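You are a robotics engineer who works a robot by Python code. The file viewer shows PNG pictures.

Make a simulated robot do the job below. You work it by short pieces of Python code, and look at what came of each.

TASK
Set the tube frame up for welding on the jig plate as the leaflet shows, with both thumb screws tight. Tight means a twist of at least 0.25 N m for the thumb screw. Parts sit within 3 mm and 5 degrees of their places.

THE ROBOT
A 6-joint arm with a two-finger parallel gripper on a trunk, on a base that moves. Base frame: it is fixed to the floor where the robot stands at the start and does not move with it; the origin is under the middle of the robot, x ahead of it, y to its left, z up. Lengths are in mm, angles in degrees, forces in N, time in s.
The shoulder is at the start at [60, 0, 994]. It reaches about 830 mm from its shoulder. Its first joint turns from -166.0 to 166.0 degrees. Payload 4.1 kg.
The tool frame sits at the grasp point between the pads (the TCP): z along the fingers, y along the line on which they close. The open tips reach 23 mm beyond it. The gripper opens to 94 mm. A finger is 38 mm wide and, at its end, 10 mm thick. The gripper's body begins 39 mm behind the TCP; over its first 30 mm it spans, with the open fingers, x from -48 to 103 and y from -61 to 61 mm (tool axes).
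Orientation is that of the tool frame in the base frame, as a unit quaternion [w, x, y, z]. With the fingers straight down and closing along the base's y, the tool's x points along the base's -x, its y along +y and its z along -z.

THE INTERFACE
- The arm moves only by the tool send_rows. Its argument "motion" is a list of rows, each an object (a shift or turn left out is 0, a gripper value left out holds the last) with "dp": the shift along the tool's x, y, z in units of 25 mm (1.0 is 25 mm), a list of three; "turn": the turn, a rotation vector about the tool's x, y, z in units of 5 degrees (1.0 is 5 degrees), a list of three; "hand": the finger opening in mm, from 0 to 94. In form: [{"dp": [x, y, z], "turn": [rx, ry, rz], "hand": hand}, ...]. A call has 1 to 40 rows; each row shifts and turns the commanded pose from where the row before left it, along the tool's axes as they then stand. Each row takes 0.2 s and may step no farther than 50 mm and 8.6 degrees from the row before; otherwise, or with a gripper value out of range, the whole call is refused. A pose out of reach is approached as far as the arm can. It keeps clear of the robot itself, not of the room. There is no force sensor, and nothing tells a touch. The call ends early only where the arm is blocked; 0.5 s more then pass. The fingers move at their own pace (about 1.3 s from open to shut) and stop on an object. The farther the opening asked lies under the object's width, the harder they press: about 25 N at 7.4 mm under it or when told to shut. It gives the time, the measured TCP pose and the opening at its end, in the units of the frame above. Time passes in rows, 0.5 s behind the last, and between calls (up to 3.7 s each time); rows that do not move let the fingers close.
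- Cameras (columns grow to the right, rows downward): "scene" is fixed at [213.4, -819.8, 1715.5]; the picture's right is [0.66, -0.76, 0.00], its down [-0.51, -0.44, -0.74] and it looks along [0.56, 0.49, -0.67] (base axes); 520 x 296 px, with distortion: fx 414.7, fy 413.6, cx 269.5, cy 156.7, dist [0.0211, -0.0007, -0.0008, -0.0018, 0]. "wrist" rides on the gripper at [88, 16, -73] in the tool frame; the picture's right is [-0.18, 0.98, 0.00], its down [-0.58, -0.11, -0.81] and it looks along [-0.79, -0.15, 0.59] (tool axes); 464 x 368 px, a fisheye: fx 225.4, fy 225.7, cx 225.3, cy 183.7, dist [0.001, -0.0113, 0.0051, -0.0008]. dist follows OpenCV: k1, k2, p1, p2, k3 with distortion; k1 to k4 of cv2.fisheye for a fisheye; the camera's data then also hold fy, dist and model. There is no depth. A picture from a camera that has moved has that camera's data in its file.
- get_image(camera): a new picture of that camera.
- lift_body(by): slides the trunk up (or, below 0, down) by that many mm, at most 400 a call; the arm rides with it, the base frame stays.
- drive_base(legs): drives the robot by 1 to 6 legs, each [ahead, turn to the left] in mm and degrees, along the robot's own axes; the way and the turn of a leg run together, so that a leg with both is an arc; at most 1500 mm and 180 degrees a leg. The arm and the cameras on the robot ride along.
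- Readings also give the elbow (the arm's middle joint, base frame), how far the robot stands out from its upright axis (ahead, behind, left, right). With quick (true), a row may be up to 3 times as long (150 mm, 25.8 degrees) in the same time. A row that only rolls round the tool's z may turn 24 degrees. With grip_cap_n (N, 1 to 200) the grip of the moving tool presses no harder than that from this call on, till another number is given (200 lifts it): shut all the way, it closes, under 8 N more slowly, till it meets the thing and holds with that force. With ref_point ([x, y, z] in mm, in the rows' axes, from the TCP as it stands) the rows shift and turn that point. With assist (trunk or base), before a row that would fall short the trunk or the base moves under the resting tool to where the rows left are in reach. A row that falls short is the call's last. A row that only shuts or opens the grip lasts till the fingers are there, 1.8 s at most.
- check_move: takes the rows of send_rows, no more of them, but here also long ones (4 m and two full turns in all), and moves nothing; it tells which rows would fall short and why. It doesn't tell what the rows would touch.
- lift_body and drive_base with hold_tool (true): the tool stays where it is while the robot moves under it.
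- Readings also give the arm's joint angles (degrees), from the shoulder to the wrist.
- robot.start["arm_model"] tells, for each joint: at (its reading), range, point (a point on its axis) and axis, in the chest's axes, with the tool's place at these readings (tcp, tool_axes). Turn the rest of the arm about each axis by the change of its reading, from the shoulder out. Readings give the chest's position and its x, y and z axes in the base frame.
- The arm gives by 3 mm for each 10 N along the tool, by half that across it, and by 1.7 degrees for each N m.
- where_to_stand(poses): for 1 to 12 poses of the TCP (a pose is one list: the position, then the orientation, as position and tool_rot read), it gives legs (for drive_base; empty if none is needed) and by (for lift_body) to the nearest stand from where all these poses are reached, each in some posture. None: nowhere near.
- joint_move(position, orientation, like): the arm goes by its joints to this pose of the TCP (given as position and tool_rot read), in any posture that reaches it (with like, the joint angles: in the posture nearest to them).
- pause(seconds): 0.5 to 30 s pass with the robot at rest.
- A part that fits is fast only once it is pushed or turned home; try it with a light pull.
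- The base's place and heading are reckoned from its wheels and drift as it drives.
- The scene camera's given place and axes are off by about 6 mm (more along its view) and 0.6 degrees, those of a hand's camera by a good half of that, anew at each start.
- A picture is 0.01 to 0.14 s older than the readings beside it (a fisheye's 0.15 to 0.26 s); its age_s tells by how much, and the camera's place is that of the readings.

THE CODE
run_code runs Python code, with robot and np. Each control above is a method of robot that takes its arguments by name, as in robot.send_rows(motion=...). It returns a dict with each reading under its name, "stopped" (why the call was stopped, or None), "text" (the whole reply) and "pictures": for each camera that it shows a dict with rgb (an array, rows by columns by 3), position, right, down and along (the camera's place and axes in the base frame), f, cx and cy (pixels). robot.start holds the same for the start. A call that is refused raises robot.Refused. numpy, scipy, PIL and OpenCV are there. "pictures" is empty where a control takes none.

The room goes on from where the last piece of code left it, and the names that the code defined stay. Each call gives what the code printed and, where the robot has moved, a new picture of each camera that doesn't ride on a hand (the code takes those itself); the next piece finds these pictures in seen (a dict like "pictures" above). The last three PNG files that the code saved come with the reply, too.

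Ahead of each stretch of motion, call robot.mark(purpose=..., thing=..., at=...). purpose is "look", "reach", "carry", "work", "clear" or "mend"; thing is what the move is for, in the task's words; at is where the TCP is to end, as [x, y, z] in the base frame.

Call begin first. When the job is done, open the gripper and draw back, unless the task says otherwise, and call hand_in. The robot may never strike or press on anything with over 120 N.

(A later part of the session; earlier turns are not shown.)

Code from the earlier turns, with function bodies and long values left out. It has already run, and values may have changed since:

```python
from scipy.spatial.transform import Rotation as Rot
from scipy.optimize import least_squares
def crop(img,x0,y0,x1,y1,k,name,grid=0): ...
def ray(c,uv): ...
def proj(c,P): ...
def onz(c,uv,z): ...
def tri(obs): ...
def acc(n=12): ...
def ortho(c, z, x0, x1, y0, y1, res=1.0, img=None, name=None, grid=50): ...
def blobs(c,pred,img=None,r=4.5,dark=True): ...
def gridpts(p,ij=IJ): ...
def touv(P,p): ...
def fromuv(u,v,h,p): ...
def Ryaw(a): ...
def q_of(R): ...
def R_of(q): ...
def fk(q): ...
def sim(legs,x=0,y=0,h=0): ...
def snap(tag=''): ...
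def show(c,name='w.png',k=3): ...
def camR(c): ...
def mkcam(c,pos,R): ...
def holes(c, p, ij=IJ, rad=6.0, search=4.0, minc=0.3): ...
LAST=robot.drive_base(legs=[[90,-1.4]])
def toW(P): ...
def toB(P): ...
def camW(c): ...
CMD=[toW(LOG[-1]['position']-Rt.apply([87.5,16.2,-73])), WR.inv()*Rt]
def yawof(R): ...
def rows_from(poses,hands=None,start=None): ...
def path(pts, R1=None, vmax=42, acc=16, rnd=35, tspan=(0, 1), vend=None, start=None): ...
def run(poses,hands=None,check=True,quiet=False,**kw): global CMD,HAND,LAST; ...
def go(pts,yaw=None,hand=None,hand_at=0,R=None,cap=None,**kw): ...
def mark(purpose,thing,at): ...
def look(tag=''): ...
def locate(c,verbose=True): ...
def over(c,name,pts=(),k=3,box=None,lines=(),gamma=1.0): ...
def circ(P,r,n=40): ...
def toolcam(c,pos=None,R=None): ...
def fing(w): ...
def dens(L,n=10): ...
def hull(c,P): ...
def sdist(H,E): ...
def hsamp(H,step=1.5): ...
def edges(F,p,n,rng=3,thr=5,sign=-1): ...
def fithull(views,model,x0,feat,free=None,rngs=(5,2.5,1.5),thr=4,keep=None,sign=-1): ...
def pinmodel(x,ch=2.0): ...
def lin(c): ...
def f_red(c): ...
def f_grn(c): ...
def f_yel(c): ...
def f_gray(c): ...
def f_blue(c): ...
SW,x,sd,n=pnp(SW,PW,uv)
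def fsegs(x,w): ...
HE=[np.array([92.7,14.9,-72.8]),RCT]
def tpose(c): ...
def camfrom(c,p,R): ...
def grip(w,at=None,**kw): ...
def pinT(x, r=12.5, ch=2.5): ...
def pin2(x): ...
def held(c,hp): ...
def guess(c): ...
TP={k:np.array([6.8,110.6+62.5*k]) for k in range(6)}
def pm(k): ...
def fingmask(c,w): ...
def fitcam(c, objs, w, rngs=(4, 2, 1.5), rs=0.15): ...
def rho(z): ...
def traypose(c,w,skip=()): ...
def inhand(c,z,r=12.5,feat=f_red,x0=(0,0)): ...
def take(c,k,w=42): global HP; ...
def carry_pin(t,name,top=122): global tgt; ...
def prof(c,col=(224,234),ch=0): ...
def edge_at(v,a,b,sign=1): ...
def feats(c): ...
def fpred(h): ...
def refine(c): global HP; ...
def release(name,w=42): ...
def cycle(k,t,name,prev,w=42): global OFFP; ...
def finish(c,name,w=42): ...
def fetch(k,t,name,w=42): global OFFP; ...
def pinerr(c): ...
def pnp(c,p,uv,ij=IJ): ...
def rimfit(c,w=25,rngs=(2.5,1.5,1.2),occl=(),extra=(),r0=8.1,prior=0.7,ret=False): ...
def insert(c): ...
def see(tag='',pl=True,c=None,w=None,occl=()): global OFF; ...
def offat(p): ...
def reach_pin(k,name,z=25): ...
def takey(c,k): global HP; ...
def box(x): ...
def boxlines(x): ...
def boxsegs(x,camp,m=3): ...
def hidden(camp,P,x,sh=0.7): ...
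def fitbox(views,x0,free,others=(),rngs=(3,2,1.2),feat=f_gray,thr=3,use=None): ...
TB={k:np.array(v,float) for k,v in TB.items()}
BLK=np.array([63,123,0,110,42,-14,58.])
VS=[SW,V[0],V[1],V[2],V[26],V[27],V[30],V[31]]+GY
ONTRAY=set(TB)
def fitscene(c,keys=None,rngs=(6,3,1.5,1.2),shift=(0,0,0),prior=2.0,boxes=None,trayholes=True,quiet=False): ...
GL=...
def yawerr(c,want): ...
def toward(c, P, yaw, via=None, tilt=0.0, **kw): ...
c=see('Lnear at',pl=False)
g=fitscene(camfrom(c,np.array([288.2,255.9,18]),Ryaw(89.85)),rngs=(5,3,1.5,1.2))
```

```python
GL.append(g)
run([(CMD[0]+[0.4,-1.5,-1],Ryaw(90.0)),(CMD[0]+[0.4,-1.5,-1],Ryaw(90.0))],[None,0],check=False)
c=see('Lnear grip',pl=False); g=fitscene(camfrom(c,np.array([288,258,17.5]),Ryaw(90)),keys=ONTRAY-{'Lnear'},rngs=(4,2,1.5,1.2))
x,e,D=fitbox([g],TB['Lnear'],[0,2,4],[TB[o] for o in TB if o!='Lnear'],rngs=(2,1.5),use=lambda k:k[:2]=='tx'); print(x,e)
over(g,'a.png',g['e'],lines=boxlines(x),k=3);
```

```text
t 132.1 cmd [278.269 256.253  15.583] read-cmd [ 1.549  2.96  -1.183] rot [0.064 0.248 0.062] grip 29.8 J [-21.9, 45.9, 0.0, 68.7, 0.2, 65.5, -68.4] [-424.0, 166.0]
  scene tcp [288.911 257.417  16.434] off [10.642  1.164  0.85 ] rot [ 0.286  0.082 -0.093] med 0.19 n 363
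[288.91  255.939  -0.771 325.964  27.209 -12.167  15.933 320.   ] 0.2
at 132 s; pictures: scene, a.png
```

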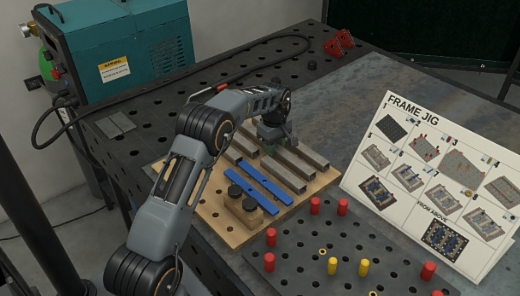

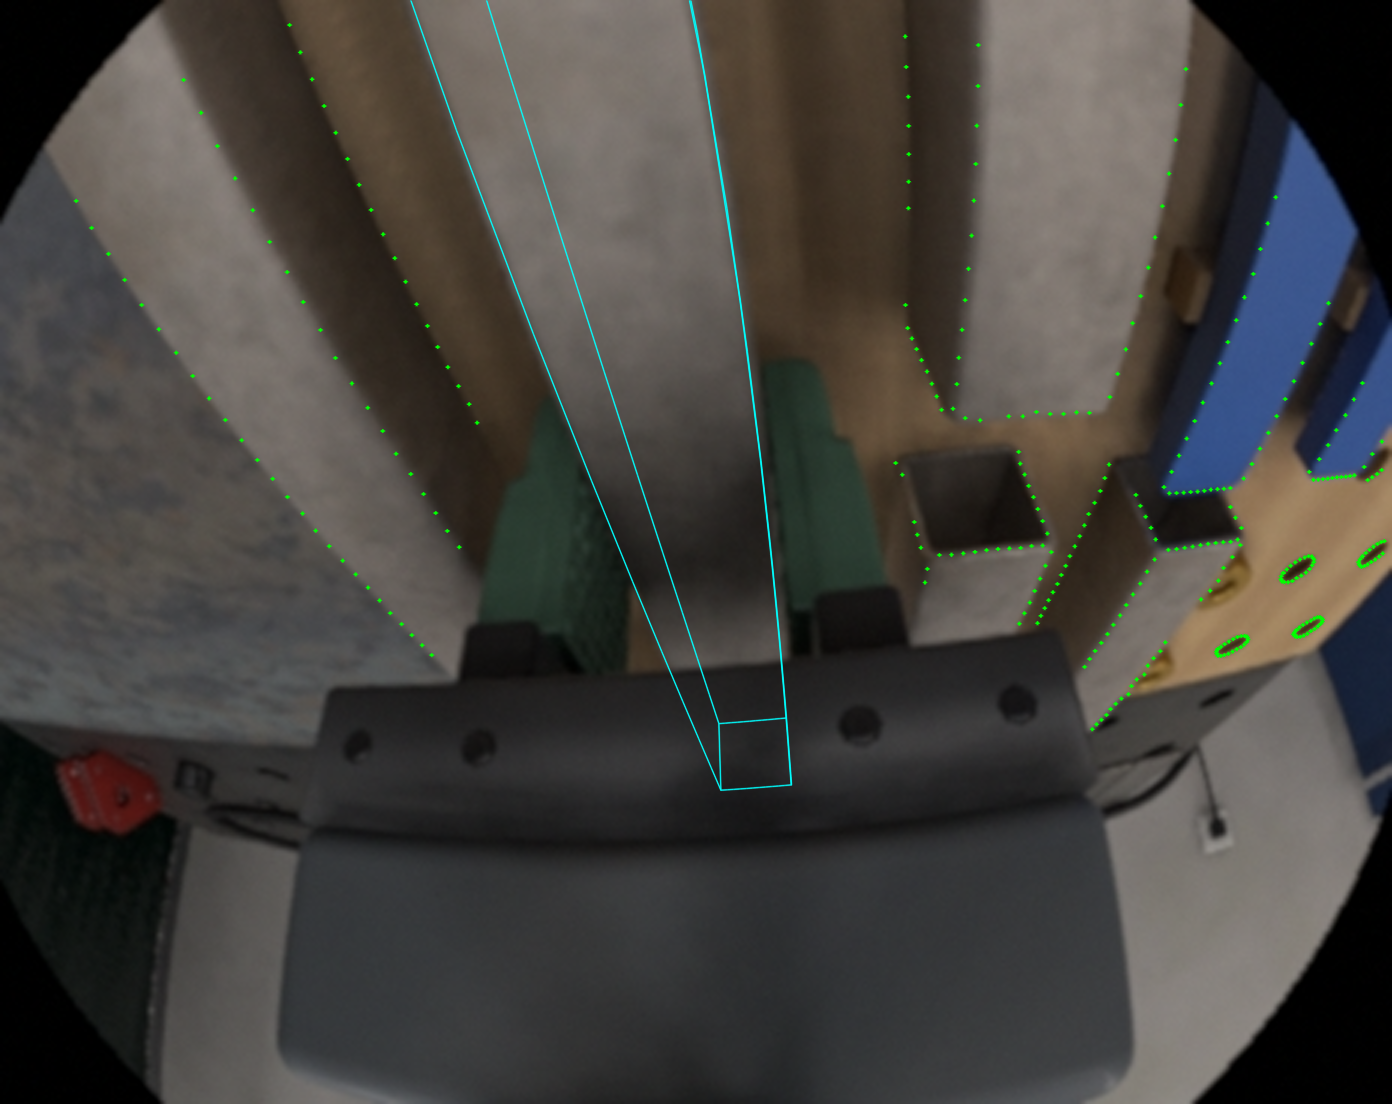

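```python
p,R=tpose(g); HP=R.inv().apply(np.array([p[0],255.9,-14.2])-p); HP[1]=0; print(HP)
ONTRAY.discard('Lnear')
PLACED=[(0,-50),(0,-300),(50,-350),(200,-350),(250,-300),(250,-50),(200,0),(50,0)]; YP=[(100,-150),(150,-200)]
OCC=[pinmodel([x,y,12.5,0,45]) for x,y in PLACED]+[pinmodel([x,y,9.5,0,45]) for x,y in YP]
def heldbox(c,L,W=30,H=30):
    p,R=tpose(c); P=np.array([(t*L/2,s*W/2,-z) for t in np.linspace(-1,1,30) for s in(-1,1) for z in(0,H)])+HP
    P=P[P[:,0]<HE[0][0]+5]; return p+R.apply(P)
tgt=np.array([29.3,-175,0]); mark('carry','first long tube',(28,-173.5,30.6))
hov=tgt+[0,0,54]-Ryaw(90).apply(HP)-np.array([7,1.5,0])
a=CMD[0].copy(); a[2]=108; b=hov.copy(); b[2]=108
go([a,b,hov],vmax=38,acc=10,vend=7,rnd=30)
c=see('Lnear hover',occl=OCC); print(held(c,HP)-tgt,yawerr(c,90),LAST['grip_width'])
over(c,'a.png',c['e'],k=3);
```

```text
[ 1.67   0.    30.626]
t 136.5 cmd [  22.3   -174.83    84.626] read-cmd [-0.448  1.238  1.075] rot [0.052 0.41  0.062] grip 29.8 J [38.8, 2.7, 0.0, 121.2, -0.1, 56.4, -128.9] [-424.0, 166.0]
Lnear hover  rim tcp [  29.726 -175.46    86.454] off [ 7.426 -0.63   1.828] rot [0.142 0.231 0.087] bias 0.12 med 0.12 n 377
[ 0.305 -2.054 55.824] [0.142 0.231 0.087] 29.8
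at 137 s; pictures: scene, a.png
```

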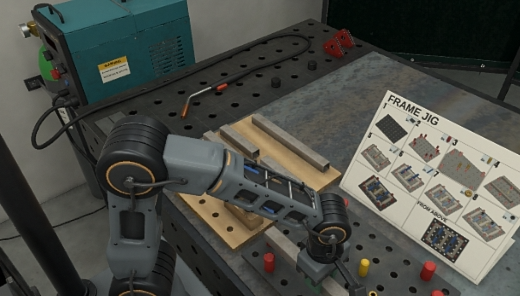

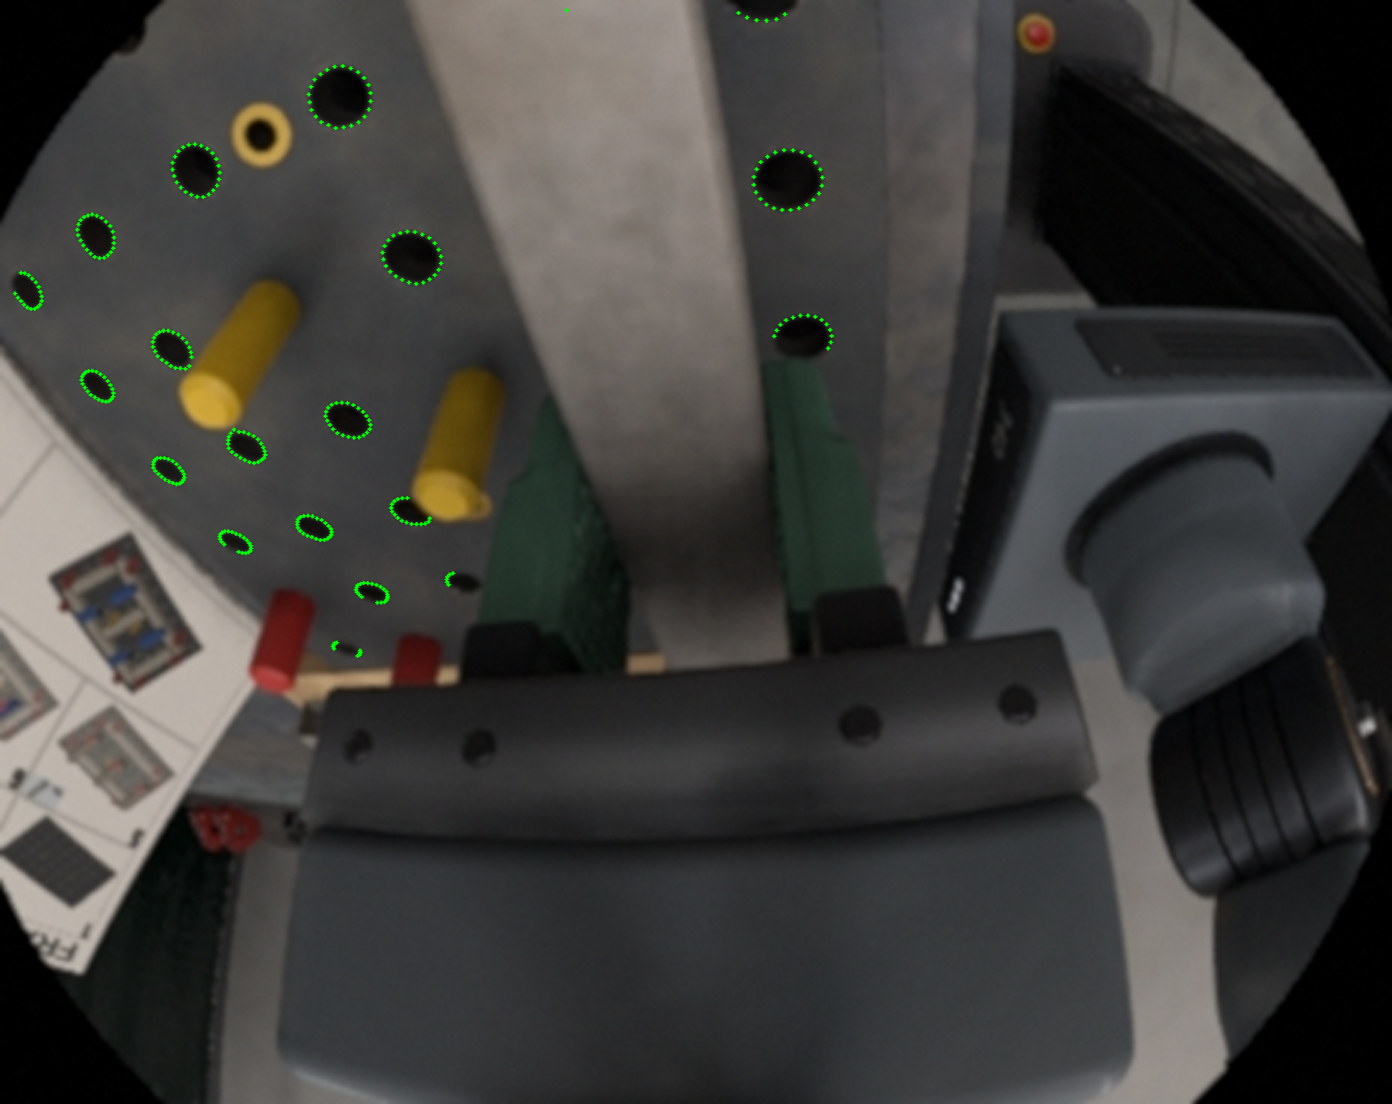

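```python
def sides(c,ztop,W=30,rc=2.0,xs=None,feat=f_gray,sg=0):
    # y of the two silhouettes of a held bar along tool x
    tc=toolcam(c); F=feat(c); xs=np.linspace(80,22,30) if xs is None else xs; out=[]
    for s_ in(-1,1):
        cy=s_*(W/2-rc); d=np.array([cy-HE[0][1],ztop+rc-HE[0][2]]); d/=np.linalg.norm(d); nn=np.array([d[1],-d[0]])*s_
        y,z=np.array([cy,ztop+rc])+rc*nn
        S=np.c_[xs,0*xs+y,0*xs+z]; p=proj(tc,S); t=np.gradient(p,axis=0); n=np.c_[t[:,1],-t[:,0]]; n/=np.linalg.norm(n,axis=1)[:,None]
        k=((proj(tc,S+[0,1,0])-p)*n).sum(1); e,ok=edges(F,p,n,3,2,sg); dy=((e-p)*n).sum(1)/k
        r=least_squares(lambda q:(q[0]+q[1]*xs-dy)[ok],[0,0],loss='cauchy',f_scale=0.1); out.append((r.x[0]+r.x[1]*50,np.degrees(r.x[1]),ok.sum()))
    return np.array(out)
print(sides(c,HP[2]-30)); print(sides(g,HP[2]-30))
over(c,'a.png',k=6,box=(120,0,300,230),gamma=0.7);
```

```text
[[ 0.964  0.197 30.   ]
 [ 0.121  0.514 30.   ]]
[[ 1.022  0.165 30.   ]
 [-0.7   -0.613 30.   ]]
at 137 s; pictures: a.png
```

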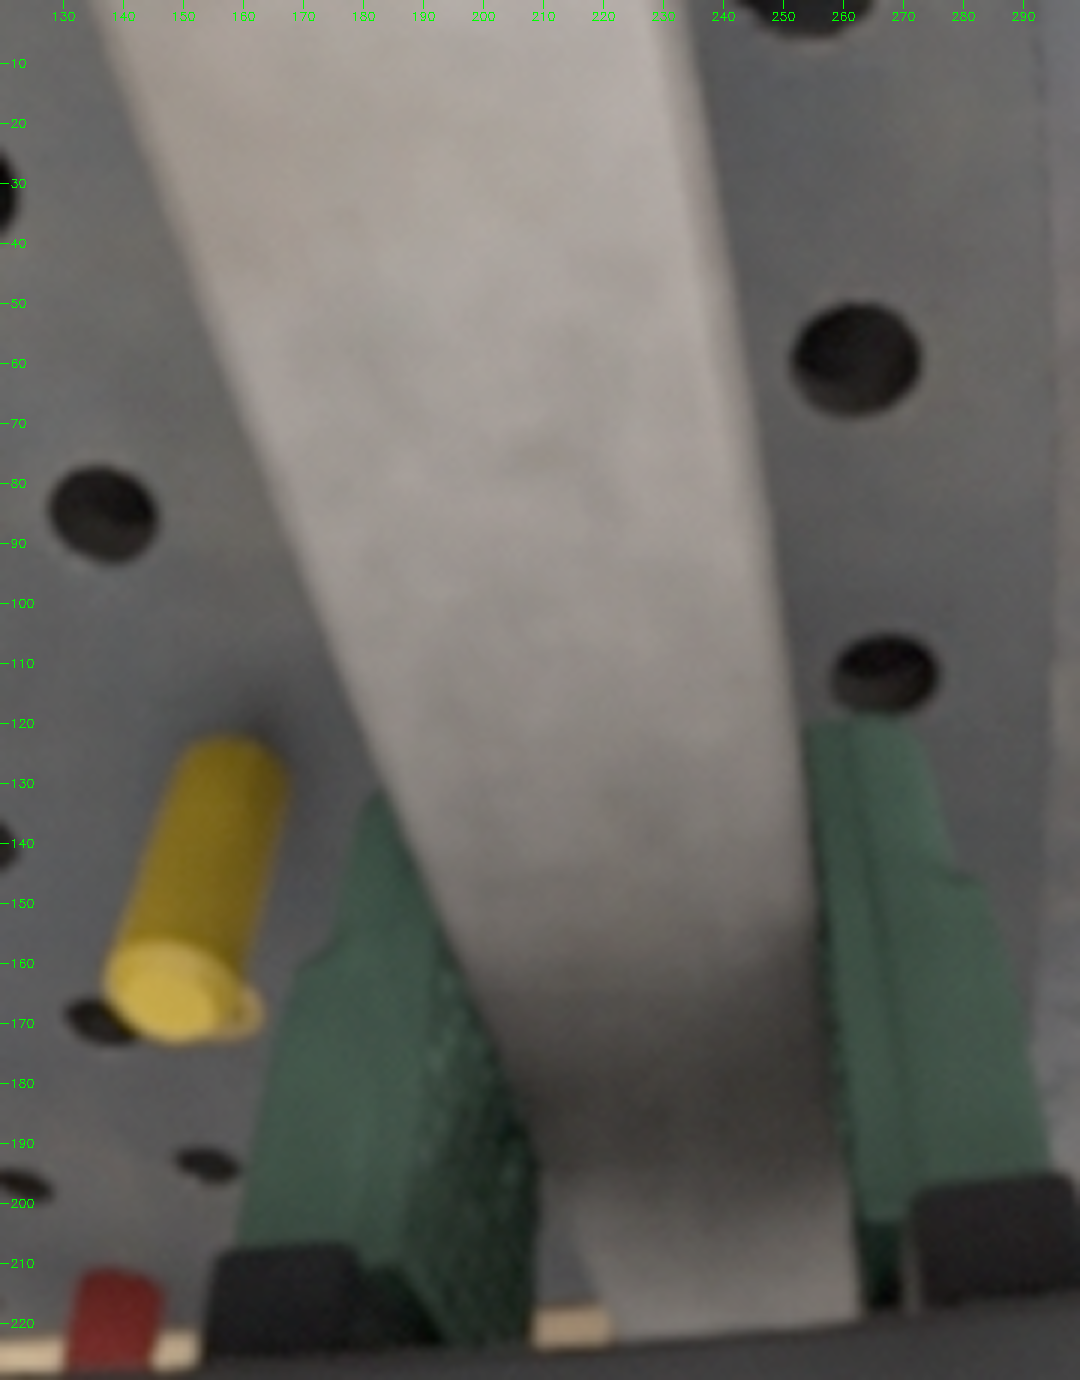

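```python
def place(c,T,yaw,via=(),**kw):
    R=Ryaw(yaw); toward(c,np.array(T,float)-R.apply(HP),yaw,via=[np.array(v,float)-R.apply(HP) for v in via],**kw)
place(c,(29.5,-175,5),90,via=[(29.5,-175,48)],vmax=14,acc=5,vend=5,rnd=3,tspan=(0,0.3))
c=see('Lnear low',occl=OCC+[heldbox(c,325)-[0,0,51]]); print(held(c,HP),yawerr(c,90),sides(c,HP[2]-30))
over(c,'a.png',c['e'],k=3);
```

```text
t 138.2 cmd [  22.074 -172.7     33.797] read-cmd [ 0.714  1.766 -0.897] rot [0.053 0.41  0.149] grip 29.8 J [38.4, 7.8, 0.0, 125.2, -0.1, 47.3, -128.6] [-424.0, 166.0]
Lnear low  rim tcp [  30.57  -172.515   34.399] off [8.496 0.186 0.601] rot [0.153 0.207 0.178] bias 0.06 med 0.18 n 242
[  30.462 -174.103    3.769] [0.153 0.207 0.092] [[ 0.913  0.177 30.   ]
 [ 0.3    0.758 30.   ]]
at 138 s; pictures: scene, a.png
```

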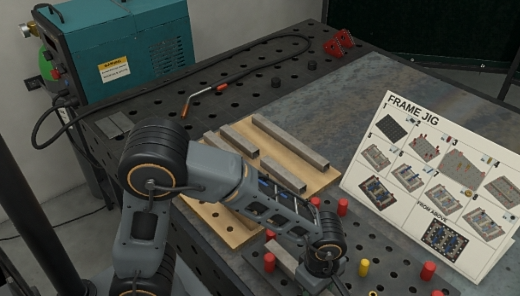

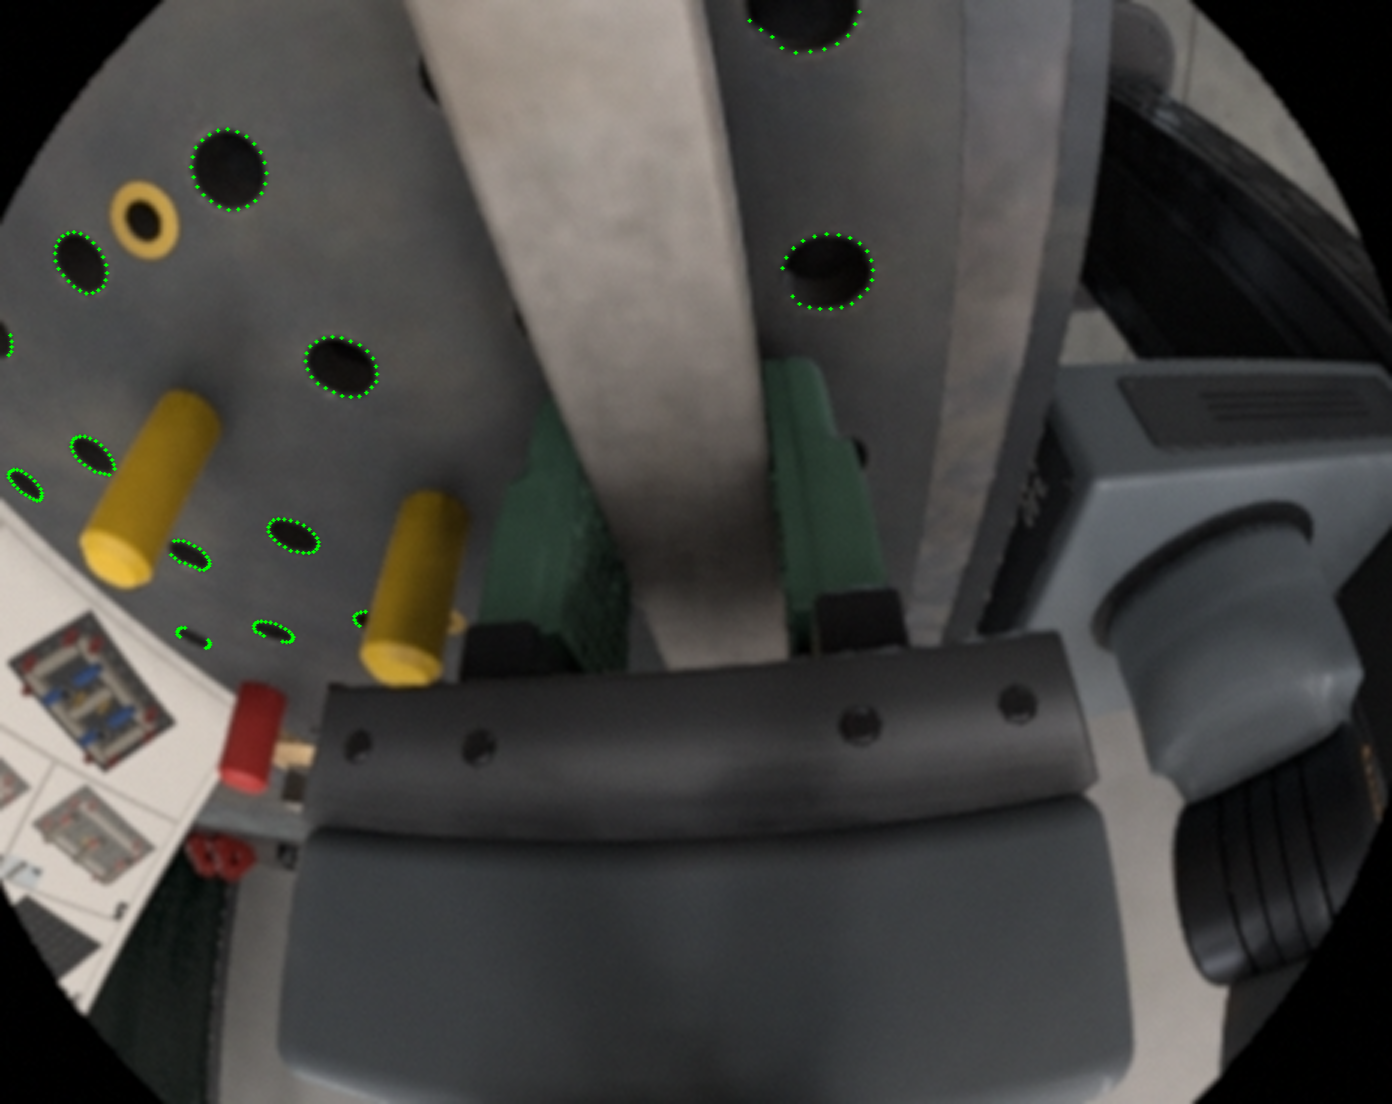

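```python
e=held(c,HP); d=np.array([26.4,-175,0])-e
run([(CMD[0]+d*f+[0,0,dz],CMD[1]) for f,dz in (([0.5,0.5,0.3],0),([0.9,1,0.55],0),([1,1,0.75],0),([1,1,1],-0.3),([1,1,1],-1.5))])
c=see('Lnear set',occl=OCC+[heldbox(c,325)+d]); print(held(c,HP),yawerr(c,90),sides(c,HP[2]-30))
```

```text
t 139.3 cmd [  18.012 -173.597   28.529] read-cmd [2.428 2.128 0.072] rot [0.075 0.086 0.31 ] grip 29.8 J [38.9, 7.8, 0.0, 125.9, 0.0, 46.4, -129.3] [-424.0, 166.0]
Lnear set  rim tcp [  27.67  -173.799   31.242] off [ 9.657 -0.201  2.713] rot [0.013 0.014 0.386] bias 0.07 med 0.16 n 243
[  27.671 -175.462    0.616] [0.013 0.014 0.299] [[ 0.88   0.202 30.   ]
 [ 0.298  0.715 30.   ]]
at 139 s; pictures: scene
```

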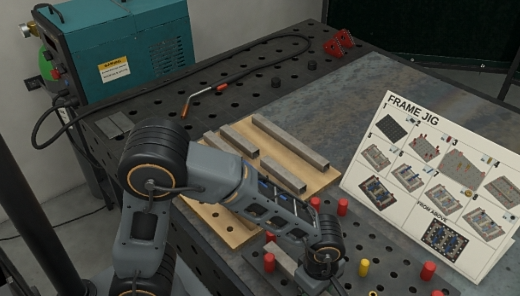

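```python
release('first long tube',46)
c=see('Lnear rel',occl=OCC+[heldbox(c,325)]); VL=[c]
for k in ('Lfar','S1','S2','S3'): print(k,TB[k])
P=np.array([345.4,255.3,18]); mark('reach','second long tube',P); OT=np.array([10.3,0,1.5])
a=CMD[0].copy(); a[2]=102
go([a,np.array([215,75,102])-OT,np.array([345.4,255.3,78])-OT,np.array([345.4,255.3,52])-OT],yaw=90,vmax=46,acc=17,vend=9,rnd=25)
c=see('Lfar above',pl=False); g=fitscene(camfrom(c,np.array([345.4,255.3,52]),Ryaw(90)),rngs=(7,4,2,1.2))
over(g,'a.png',g['e'],lines=[l for k in ONTRAY for l in boxlines(TB[k])],k=3);
```

```text
Lnear rel  rim tcp [  26.113 -173.837   29.605] off [ 8.101 -0.24   1.076] rot [0.136 0.03  0.082] bias 0.04 med 0.13 n 214
Lfar [345.462 255.167  -0.313 326.597  28.267 -11.909  16.197 320.   ]
S1 [230.884 155.9    -0.111 164.158  28.385 -12.875  15.311 165.   ]
S2 [230.937 357.248  -0.024 164.939  28.502 -13.209  15.519 165.   ]
S3 [172.787 365.376  -0.057 164.713  28.295 -13.236  15.521 165.   ]
t 144.2 cmd [335.1 255.3  50.5] read-cmd [ 1.597  2.402 -0.999] rot [-0.098  0.237  0.224] grip 45.7 J [-20.0, 58.2, 0.0, 40.4, 0.0, 81.6, -70.5] [-424.0, 166.0]
  scene tcp [345.206 255.306  51.601] off [10.106  0.006  1.101] rot [0.071 0.106 0.067] med 0.15 n 349
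at 144 s; pictures: scene, a.png
```

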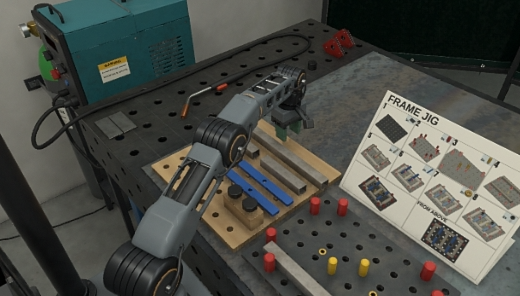

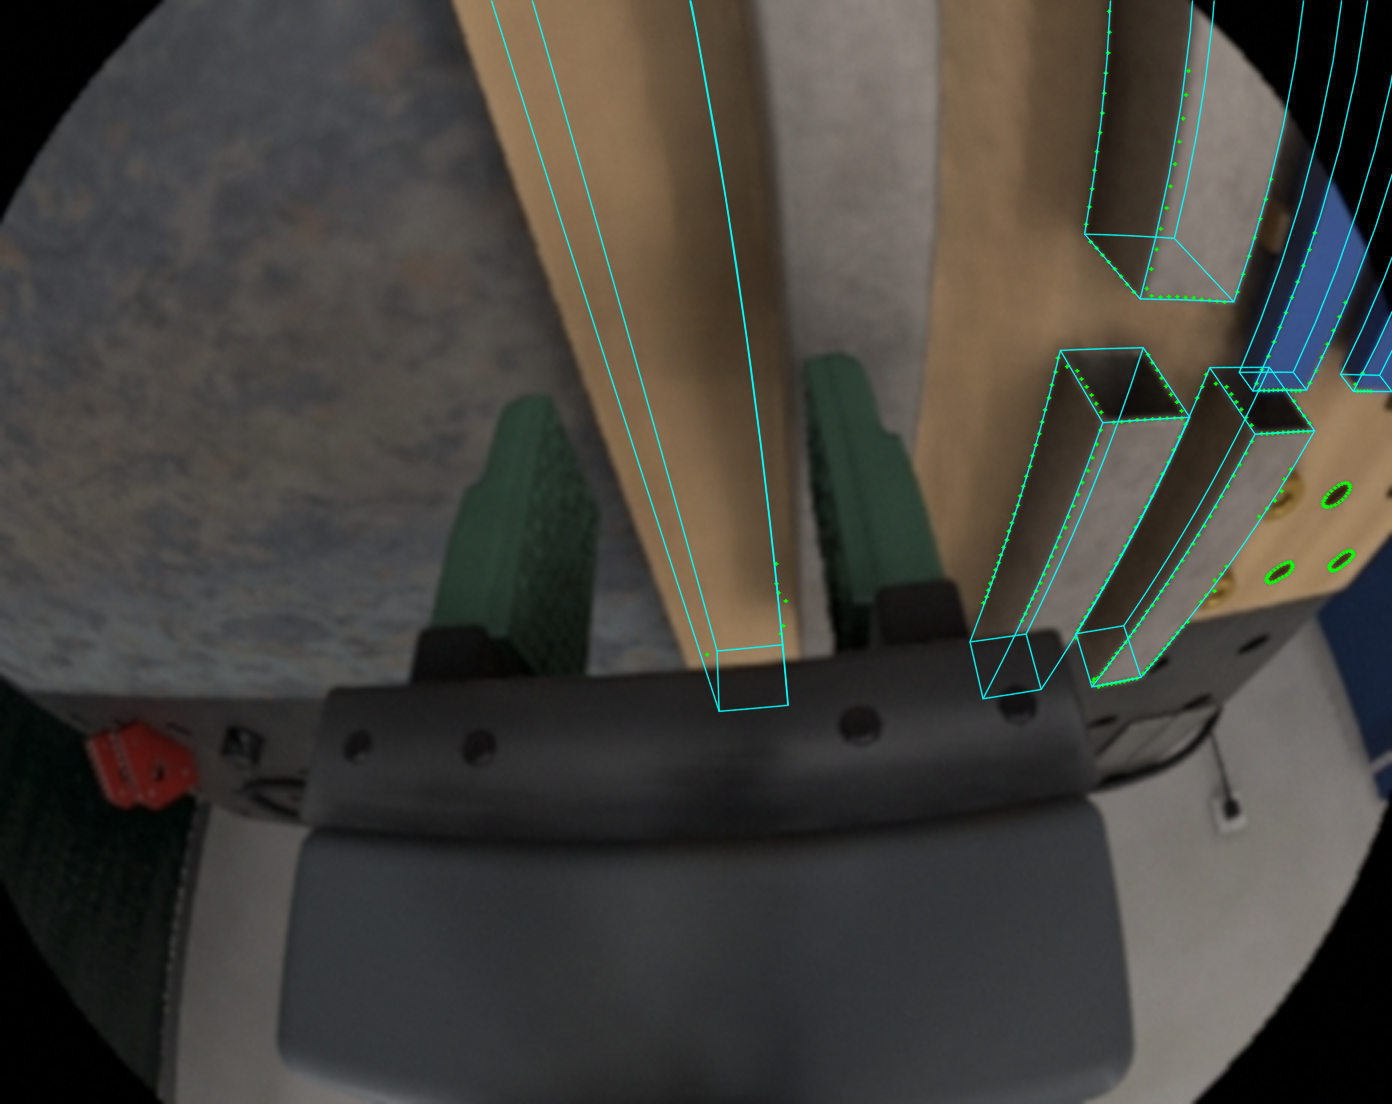

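```python
def scene():
    d=dict(SW); d['rgb']=robot.get_image(camera='scene')['pictures']['scene']['rgb']; return d
sc=scene()
over(sc,'a.png',k=6,box=(180,80,400,250),lines=[l for k in ONTRAY for l in boxlines(TB[k])[1:2]])
ortho(sc,16,80,420,-20,470,0.4,name='b.png',grid=20)
ortho(g,16,200,400,150,470,0.3,name='c.png',grid=20); print(LAST['text'])
```

```text
t: 144.2
position: [1012.1, -211.6, 935.6]
tool_rot: [-0.002, -0.657, 0.754, 0.001]
grip_width: 45.7
joint angles: [-20.0, 58.2, 0.0, 40.4, 0.0, 81.6, -70.5]
elbow: [682.5, -281.2, 1129.3]
joints allow a turn about the tool's z of: [240.0, -100.0]
trunk travel left (down, up): [-424.0, 166.0]
robot x, y, heading: [340.8, -326.6, -8.3]
stands out: [693.0, 263.0, 271.0, 268.0]
chest position: [342.5, -329.3, 993.4]
chest axes: [[0.9898, -0.1427, 0.0], [0.1427, 0.9898, -0.0002], [0.0, 0.0002, 1.0]]
at 144 s; pictures: a.png, b.png, c.png
```

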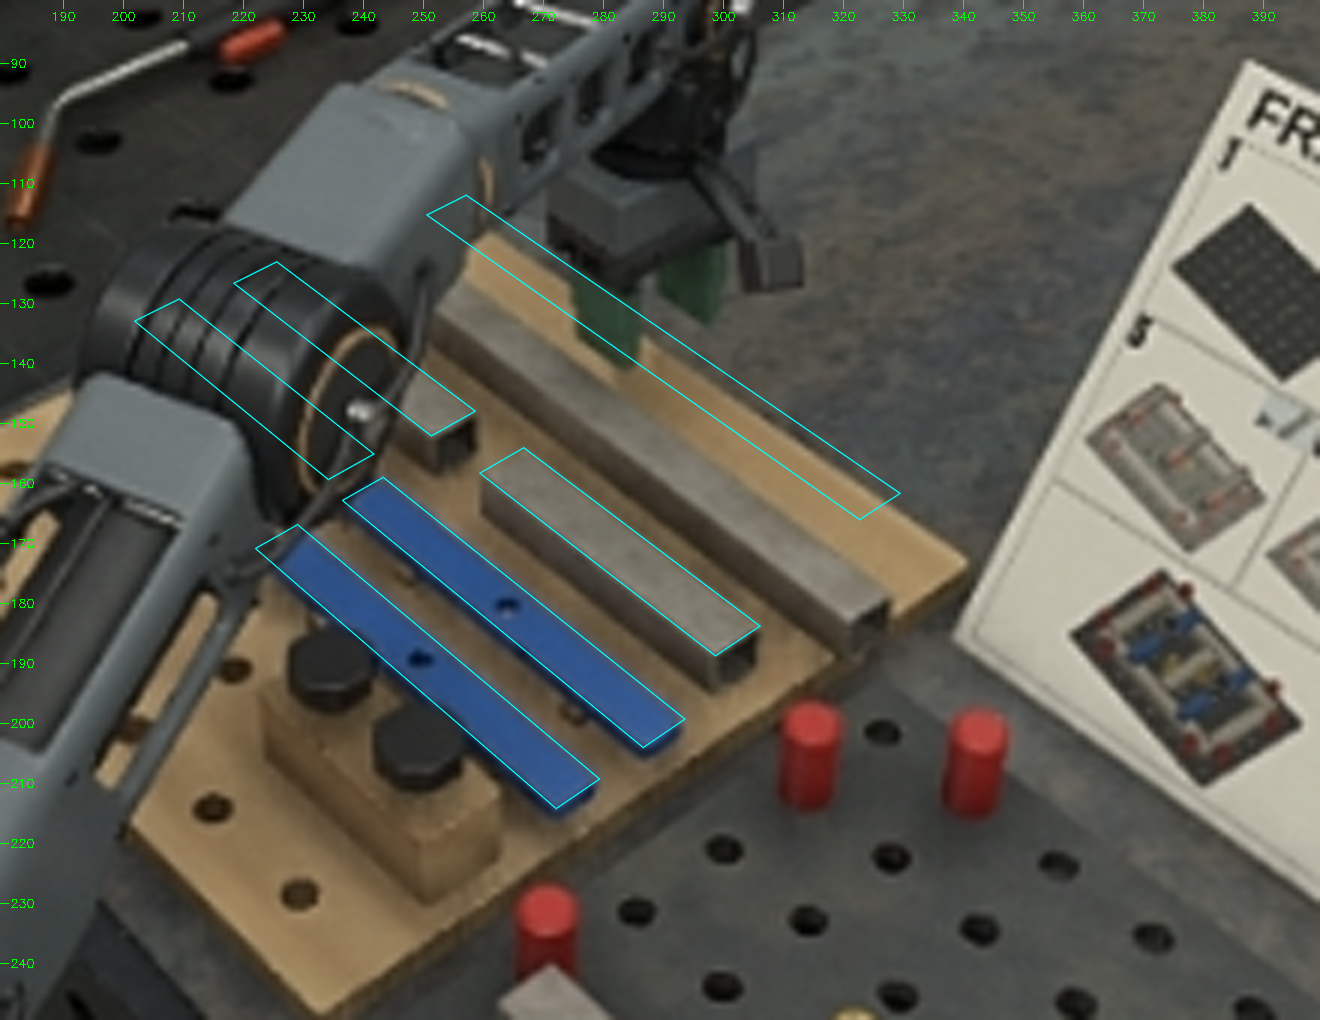

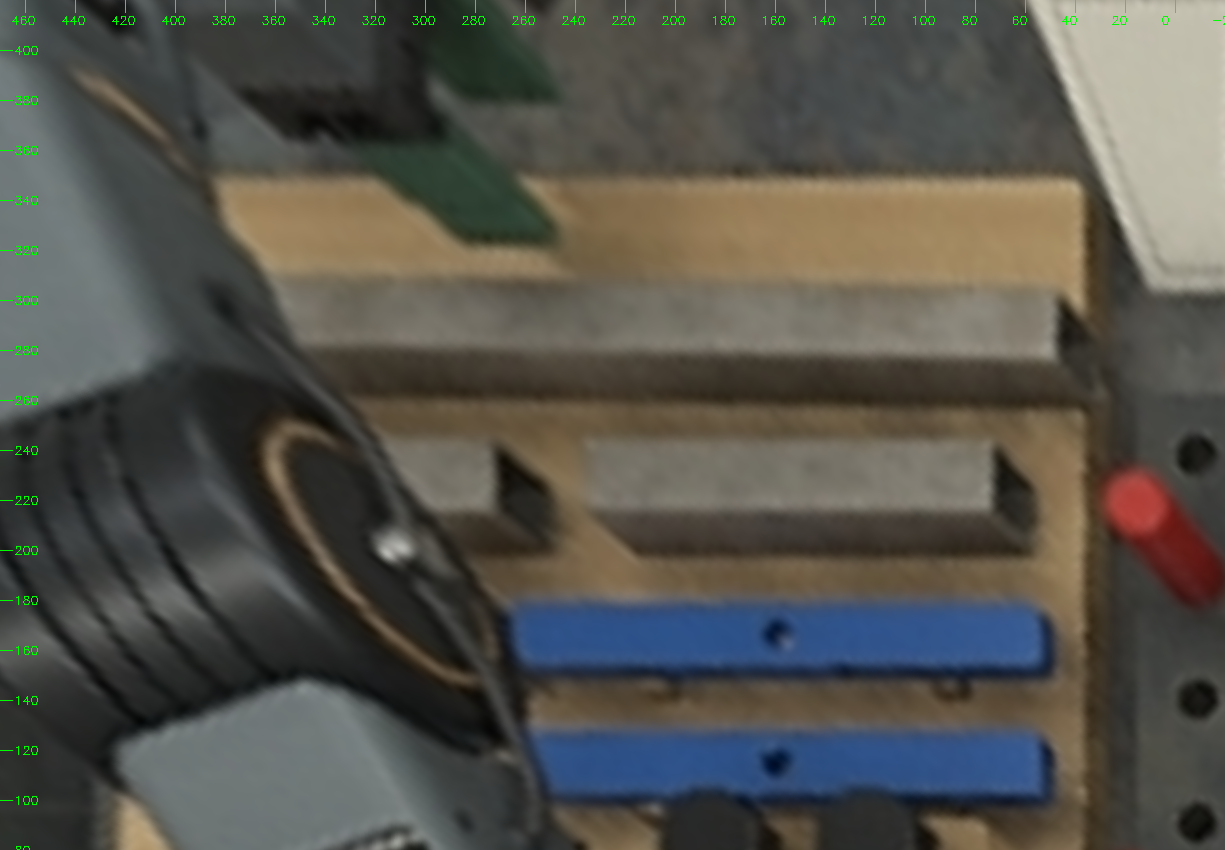

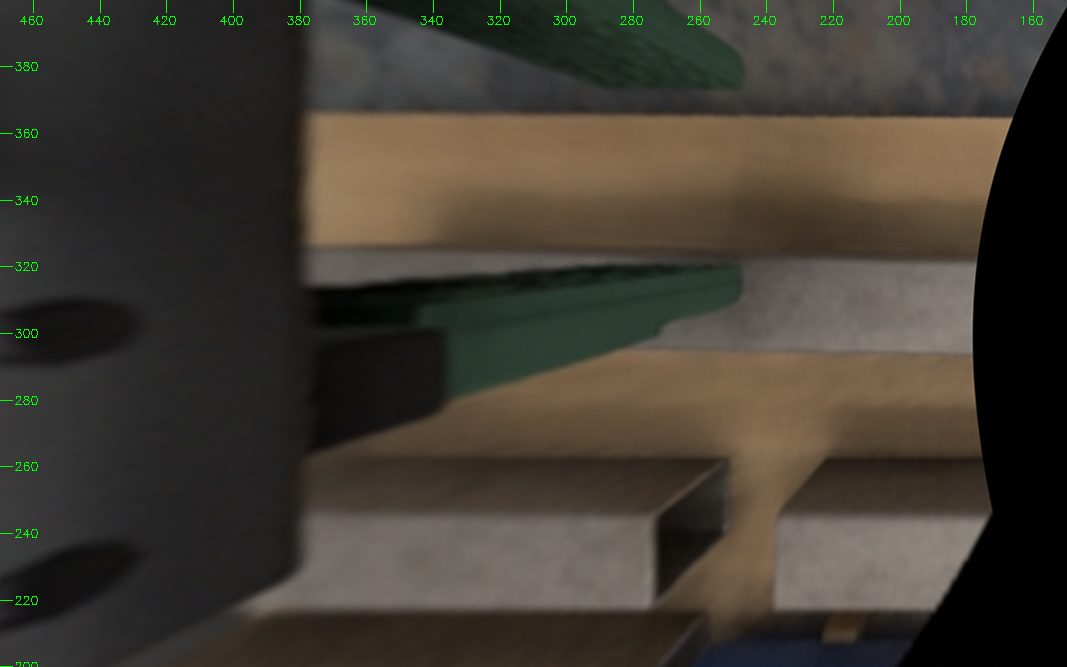

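```python
c=see('Lfar above2',pl=False); g=fitscene(camfrom(c,np.array([345.2,255.3,51.6]),Ryaw(90)),keys=ONTRAY-{'Lfar'},rngs=(3,2,1.2))
x=TB['Lfar'].copy(); x[:3]=[292.5,209,-0.8]; x[3:7]=[326,28.3,-13,15.7]
sc=scene()
x,e,D=fitbox([g,sc],x,[0,1,2],[TB[o] for o in ONTRAY if o!='Lfar'],rngs=(4,2,1.2)); print(x,e)
over(g,'a.png',lines=boxlines(x),k=3); over(sc,'b.png',k=6,box=(180,80,400,250),lines=boxlines(x));
```

```text
scene tcp [345.127 255.384  51.447] off [10.027  0.084  0.947] rot [0.07  0.125 0.062] med 0.15 n 340
[294.25  210.584  -0.962 326.     28.3   -13.     15.7   320.   ] 0.1
at 144 s; pictures: a.png, b.png
```

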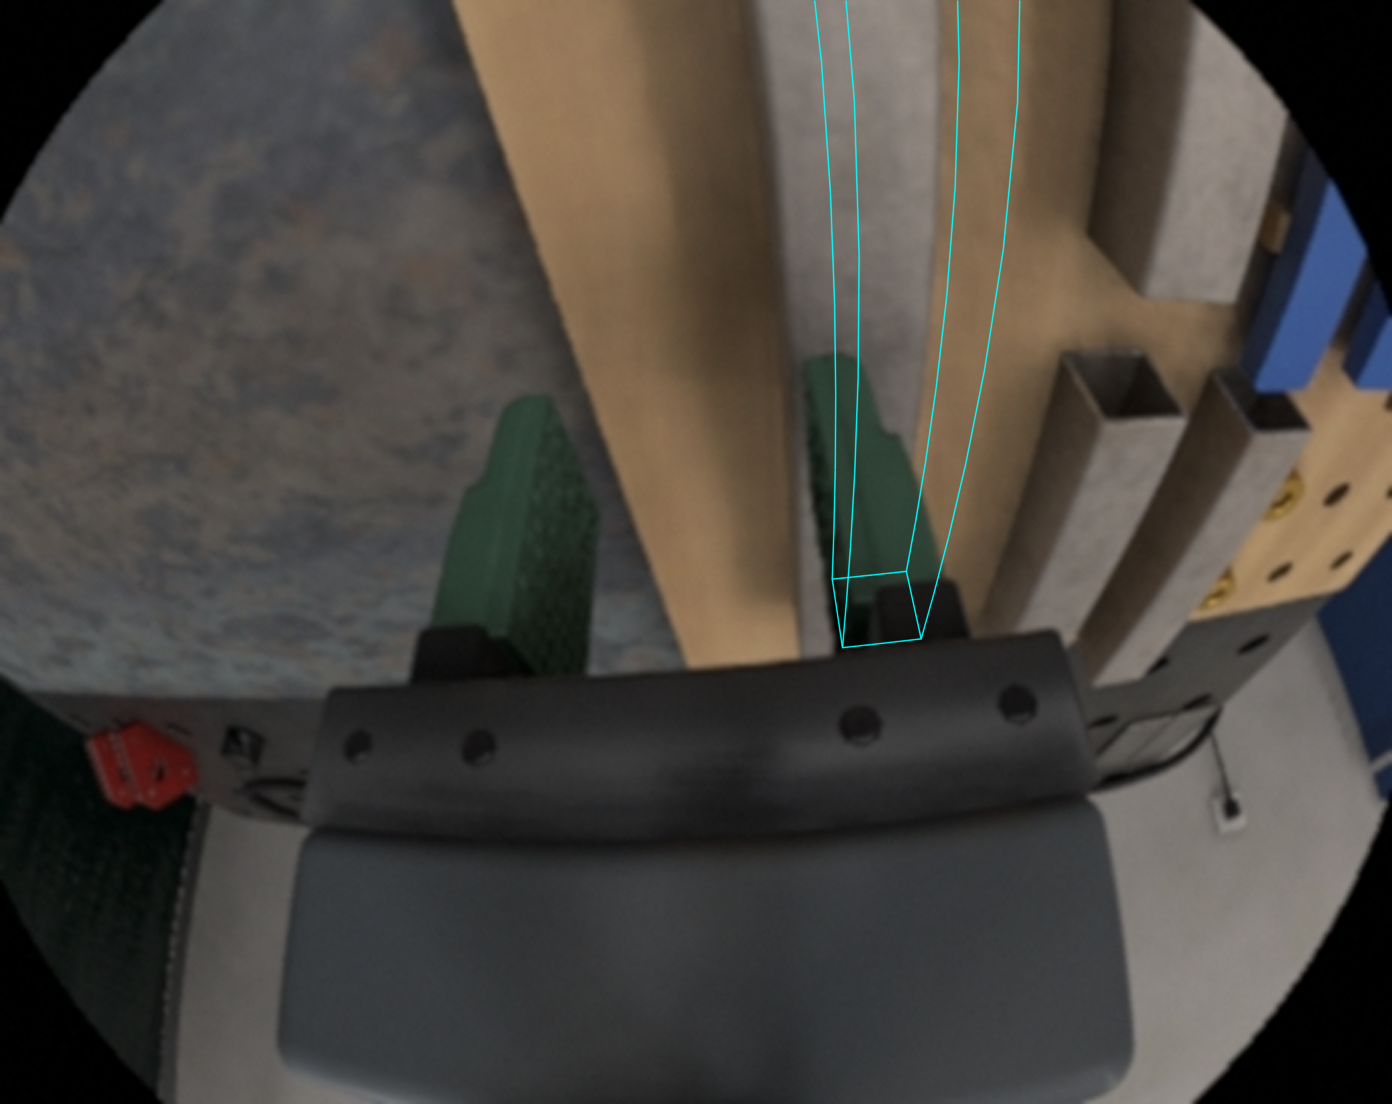

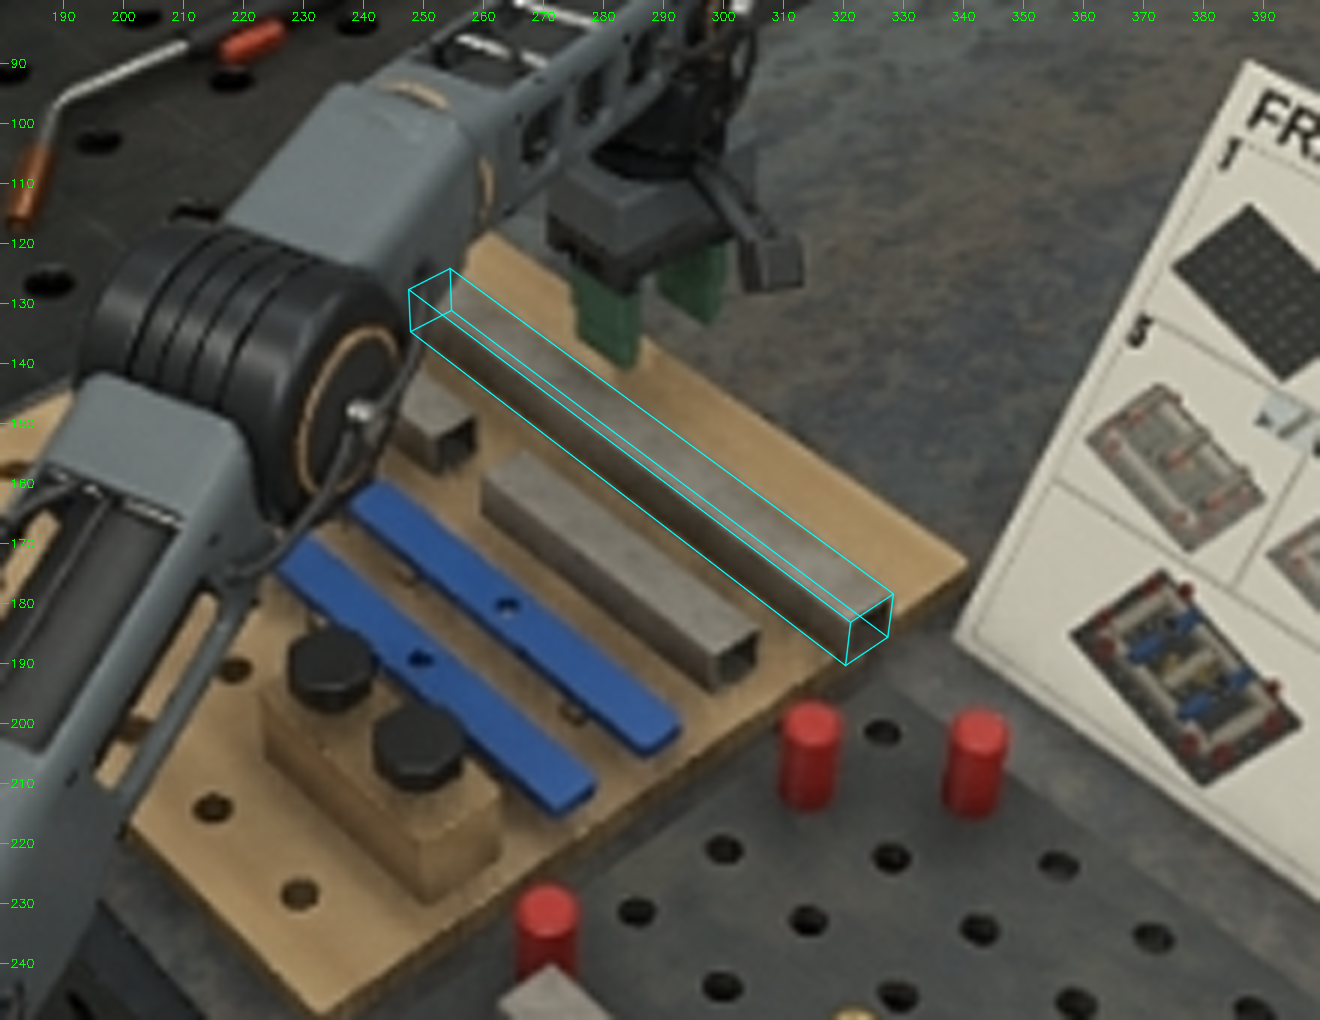

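```python
LAST=robot.pause(seconds=1.0); print(LAST['t'])
c=see('Lfar above3',pl=False); g=fitscene(camfrom(c,np.array([345.2,255.3,51.6]),Ryaw(90)),keys=ONTRAY-{'Lfar'},rngs=(3,2,1.2))
sc=scene(); print(c['age_s'])
over(g,'a.png',lines=boxlines(x),k=3); over(sc,'b.png',k=6,box=(180,80,400,250),lines=boxlines(x));
```

```text
145.4
  scene tcp [345.127 255.066  51.322] off [10.027 -0.234  0.822] rot [0.084 0.083 0.069] med 0.15 n 341
0.197
at 145 s; pictures: scene, a.png, b.png
```

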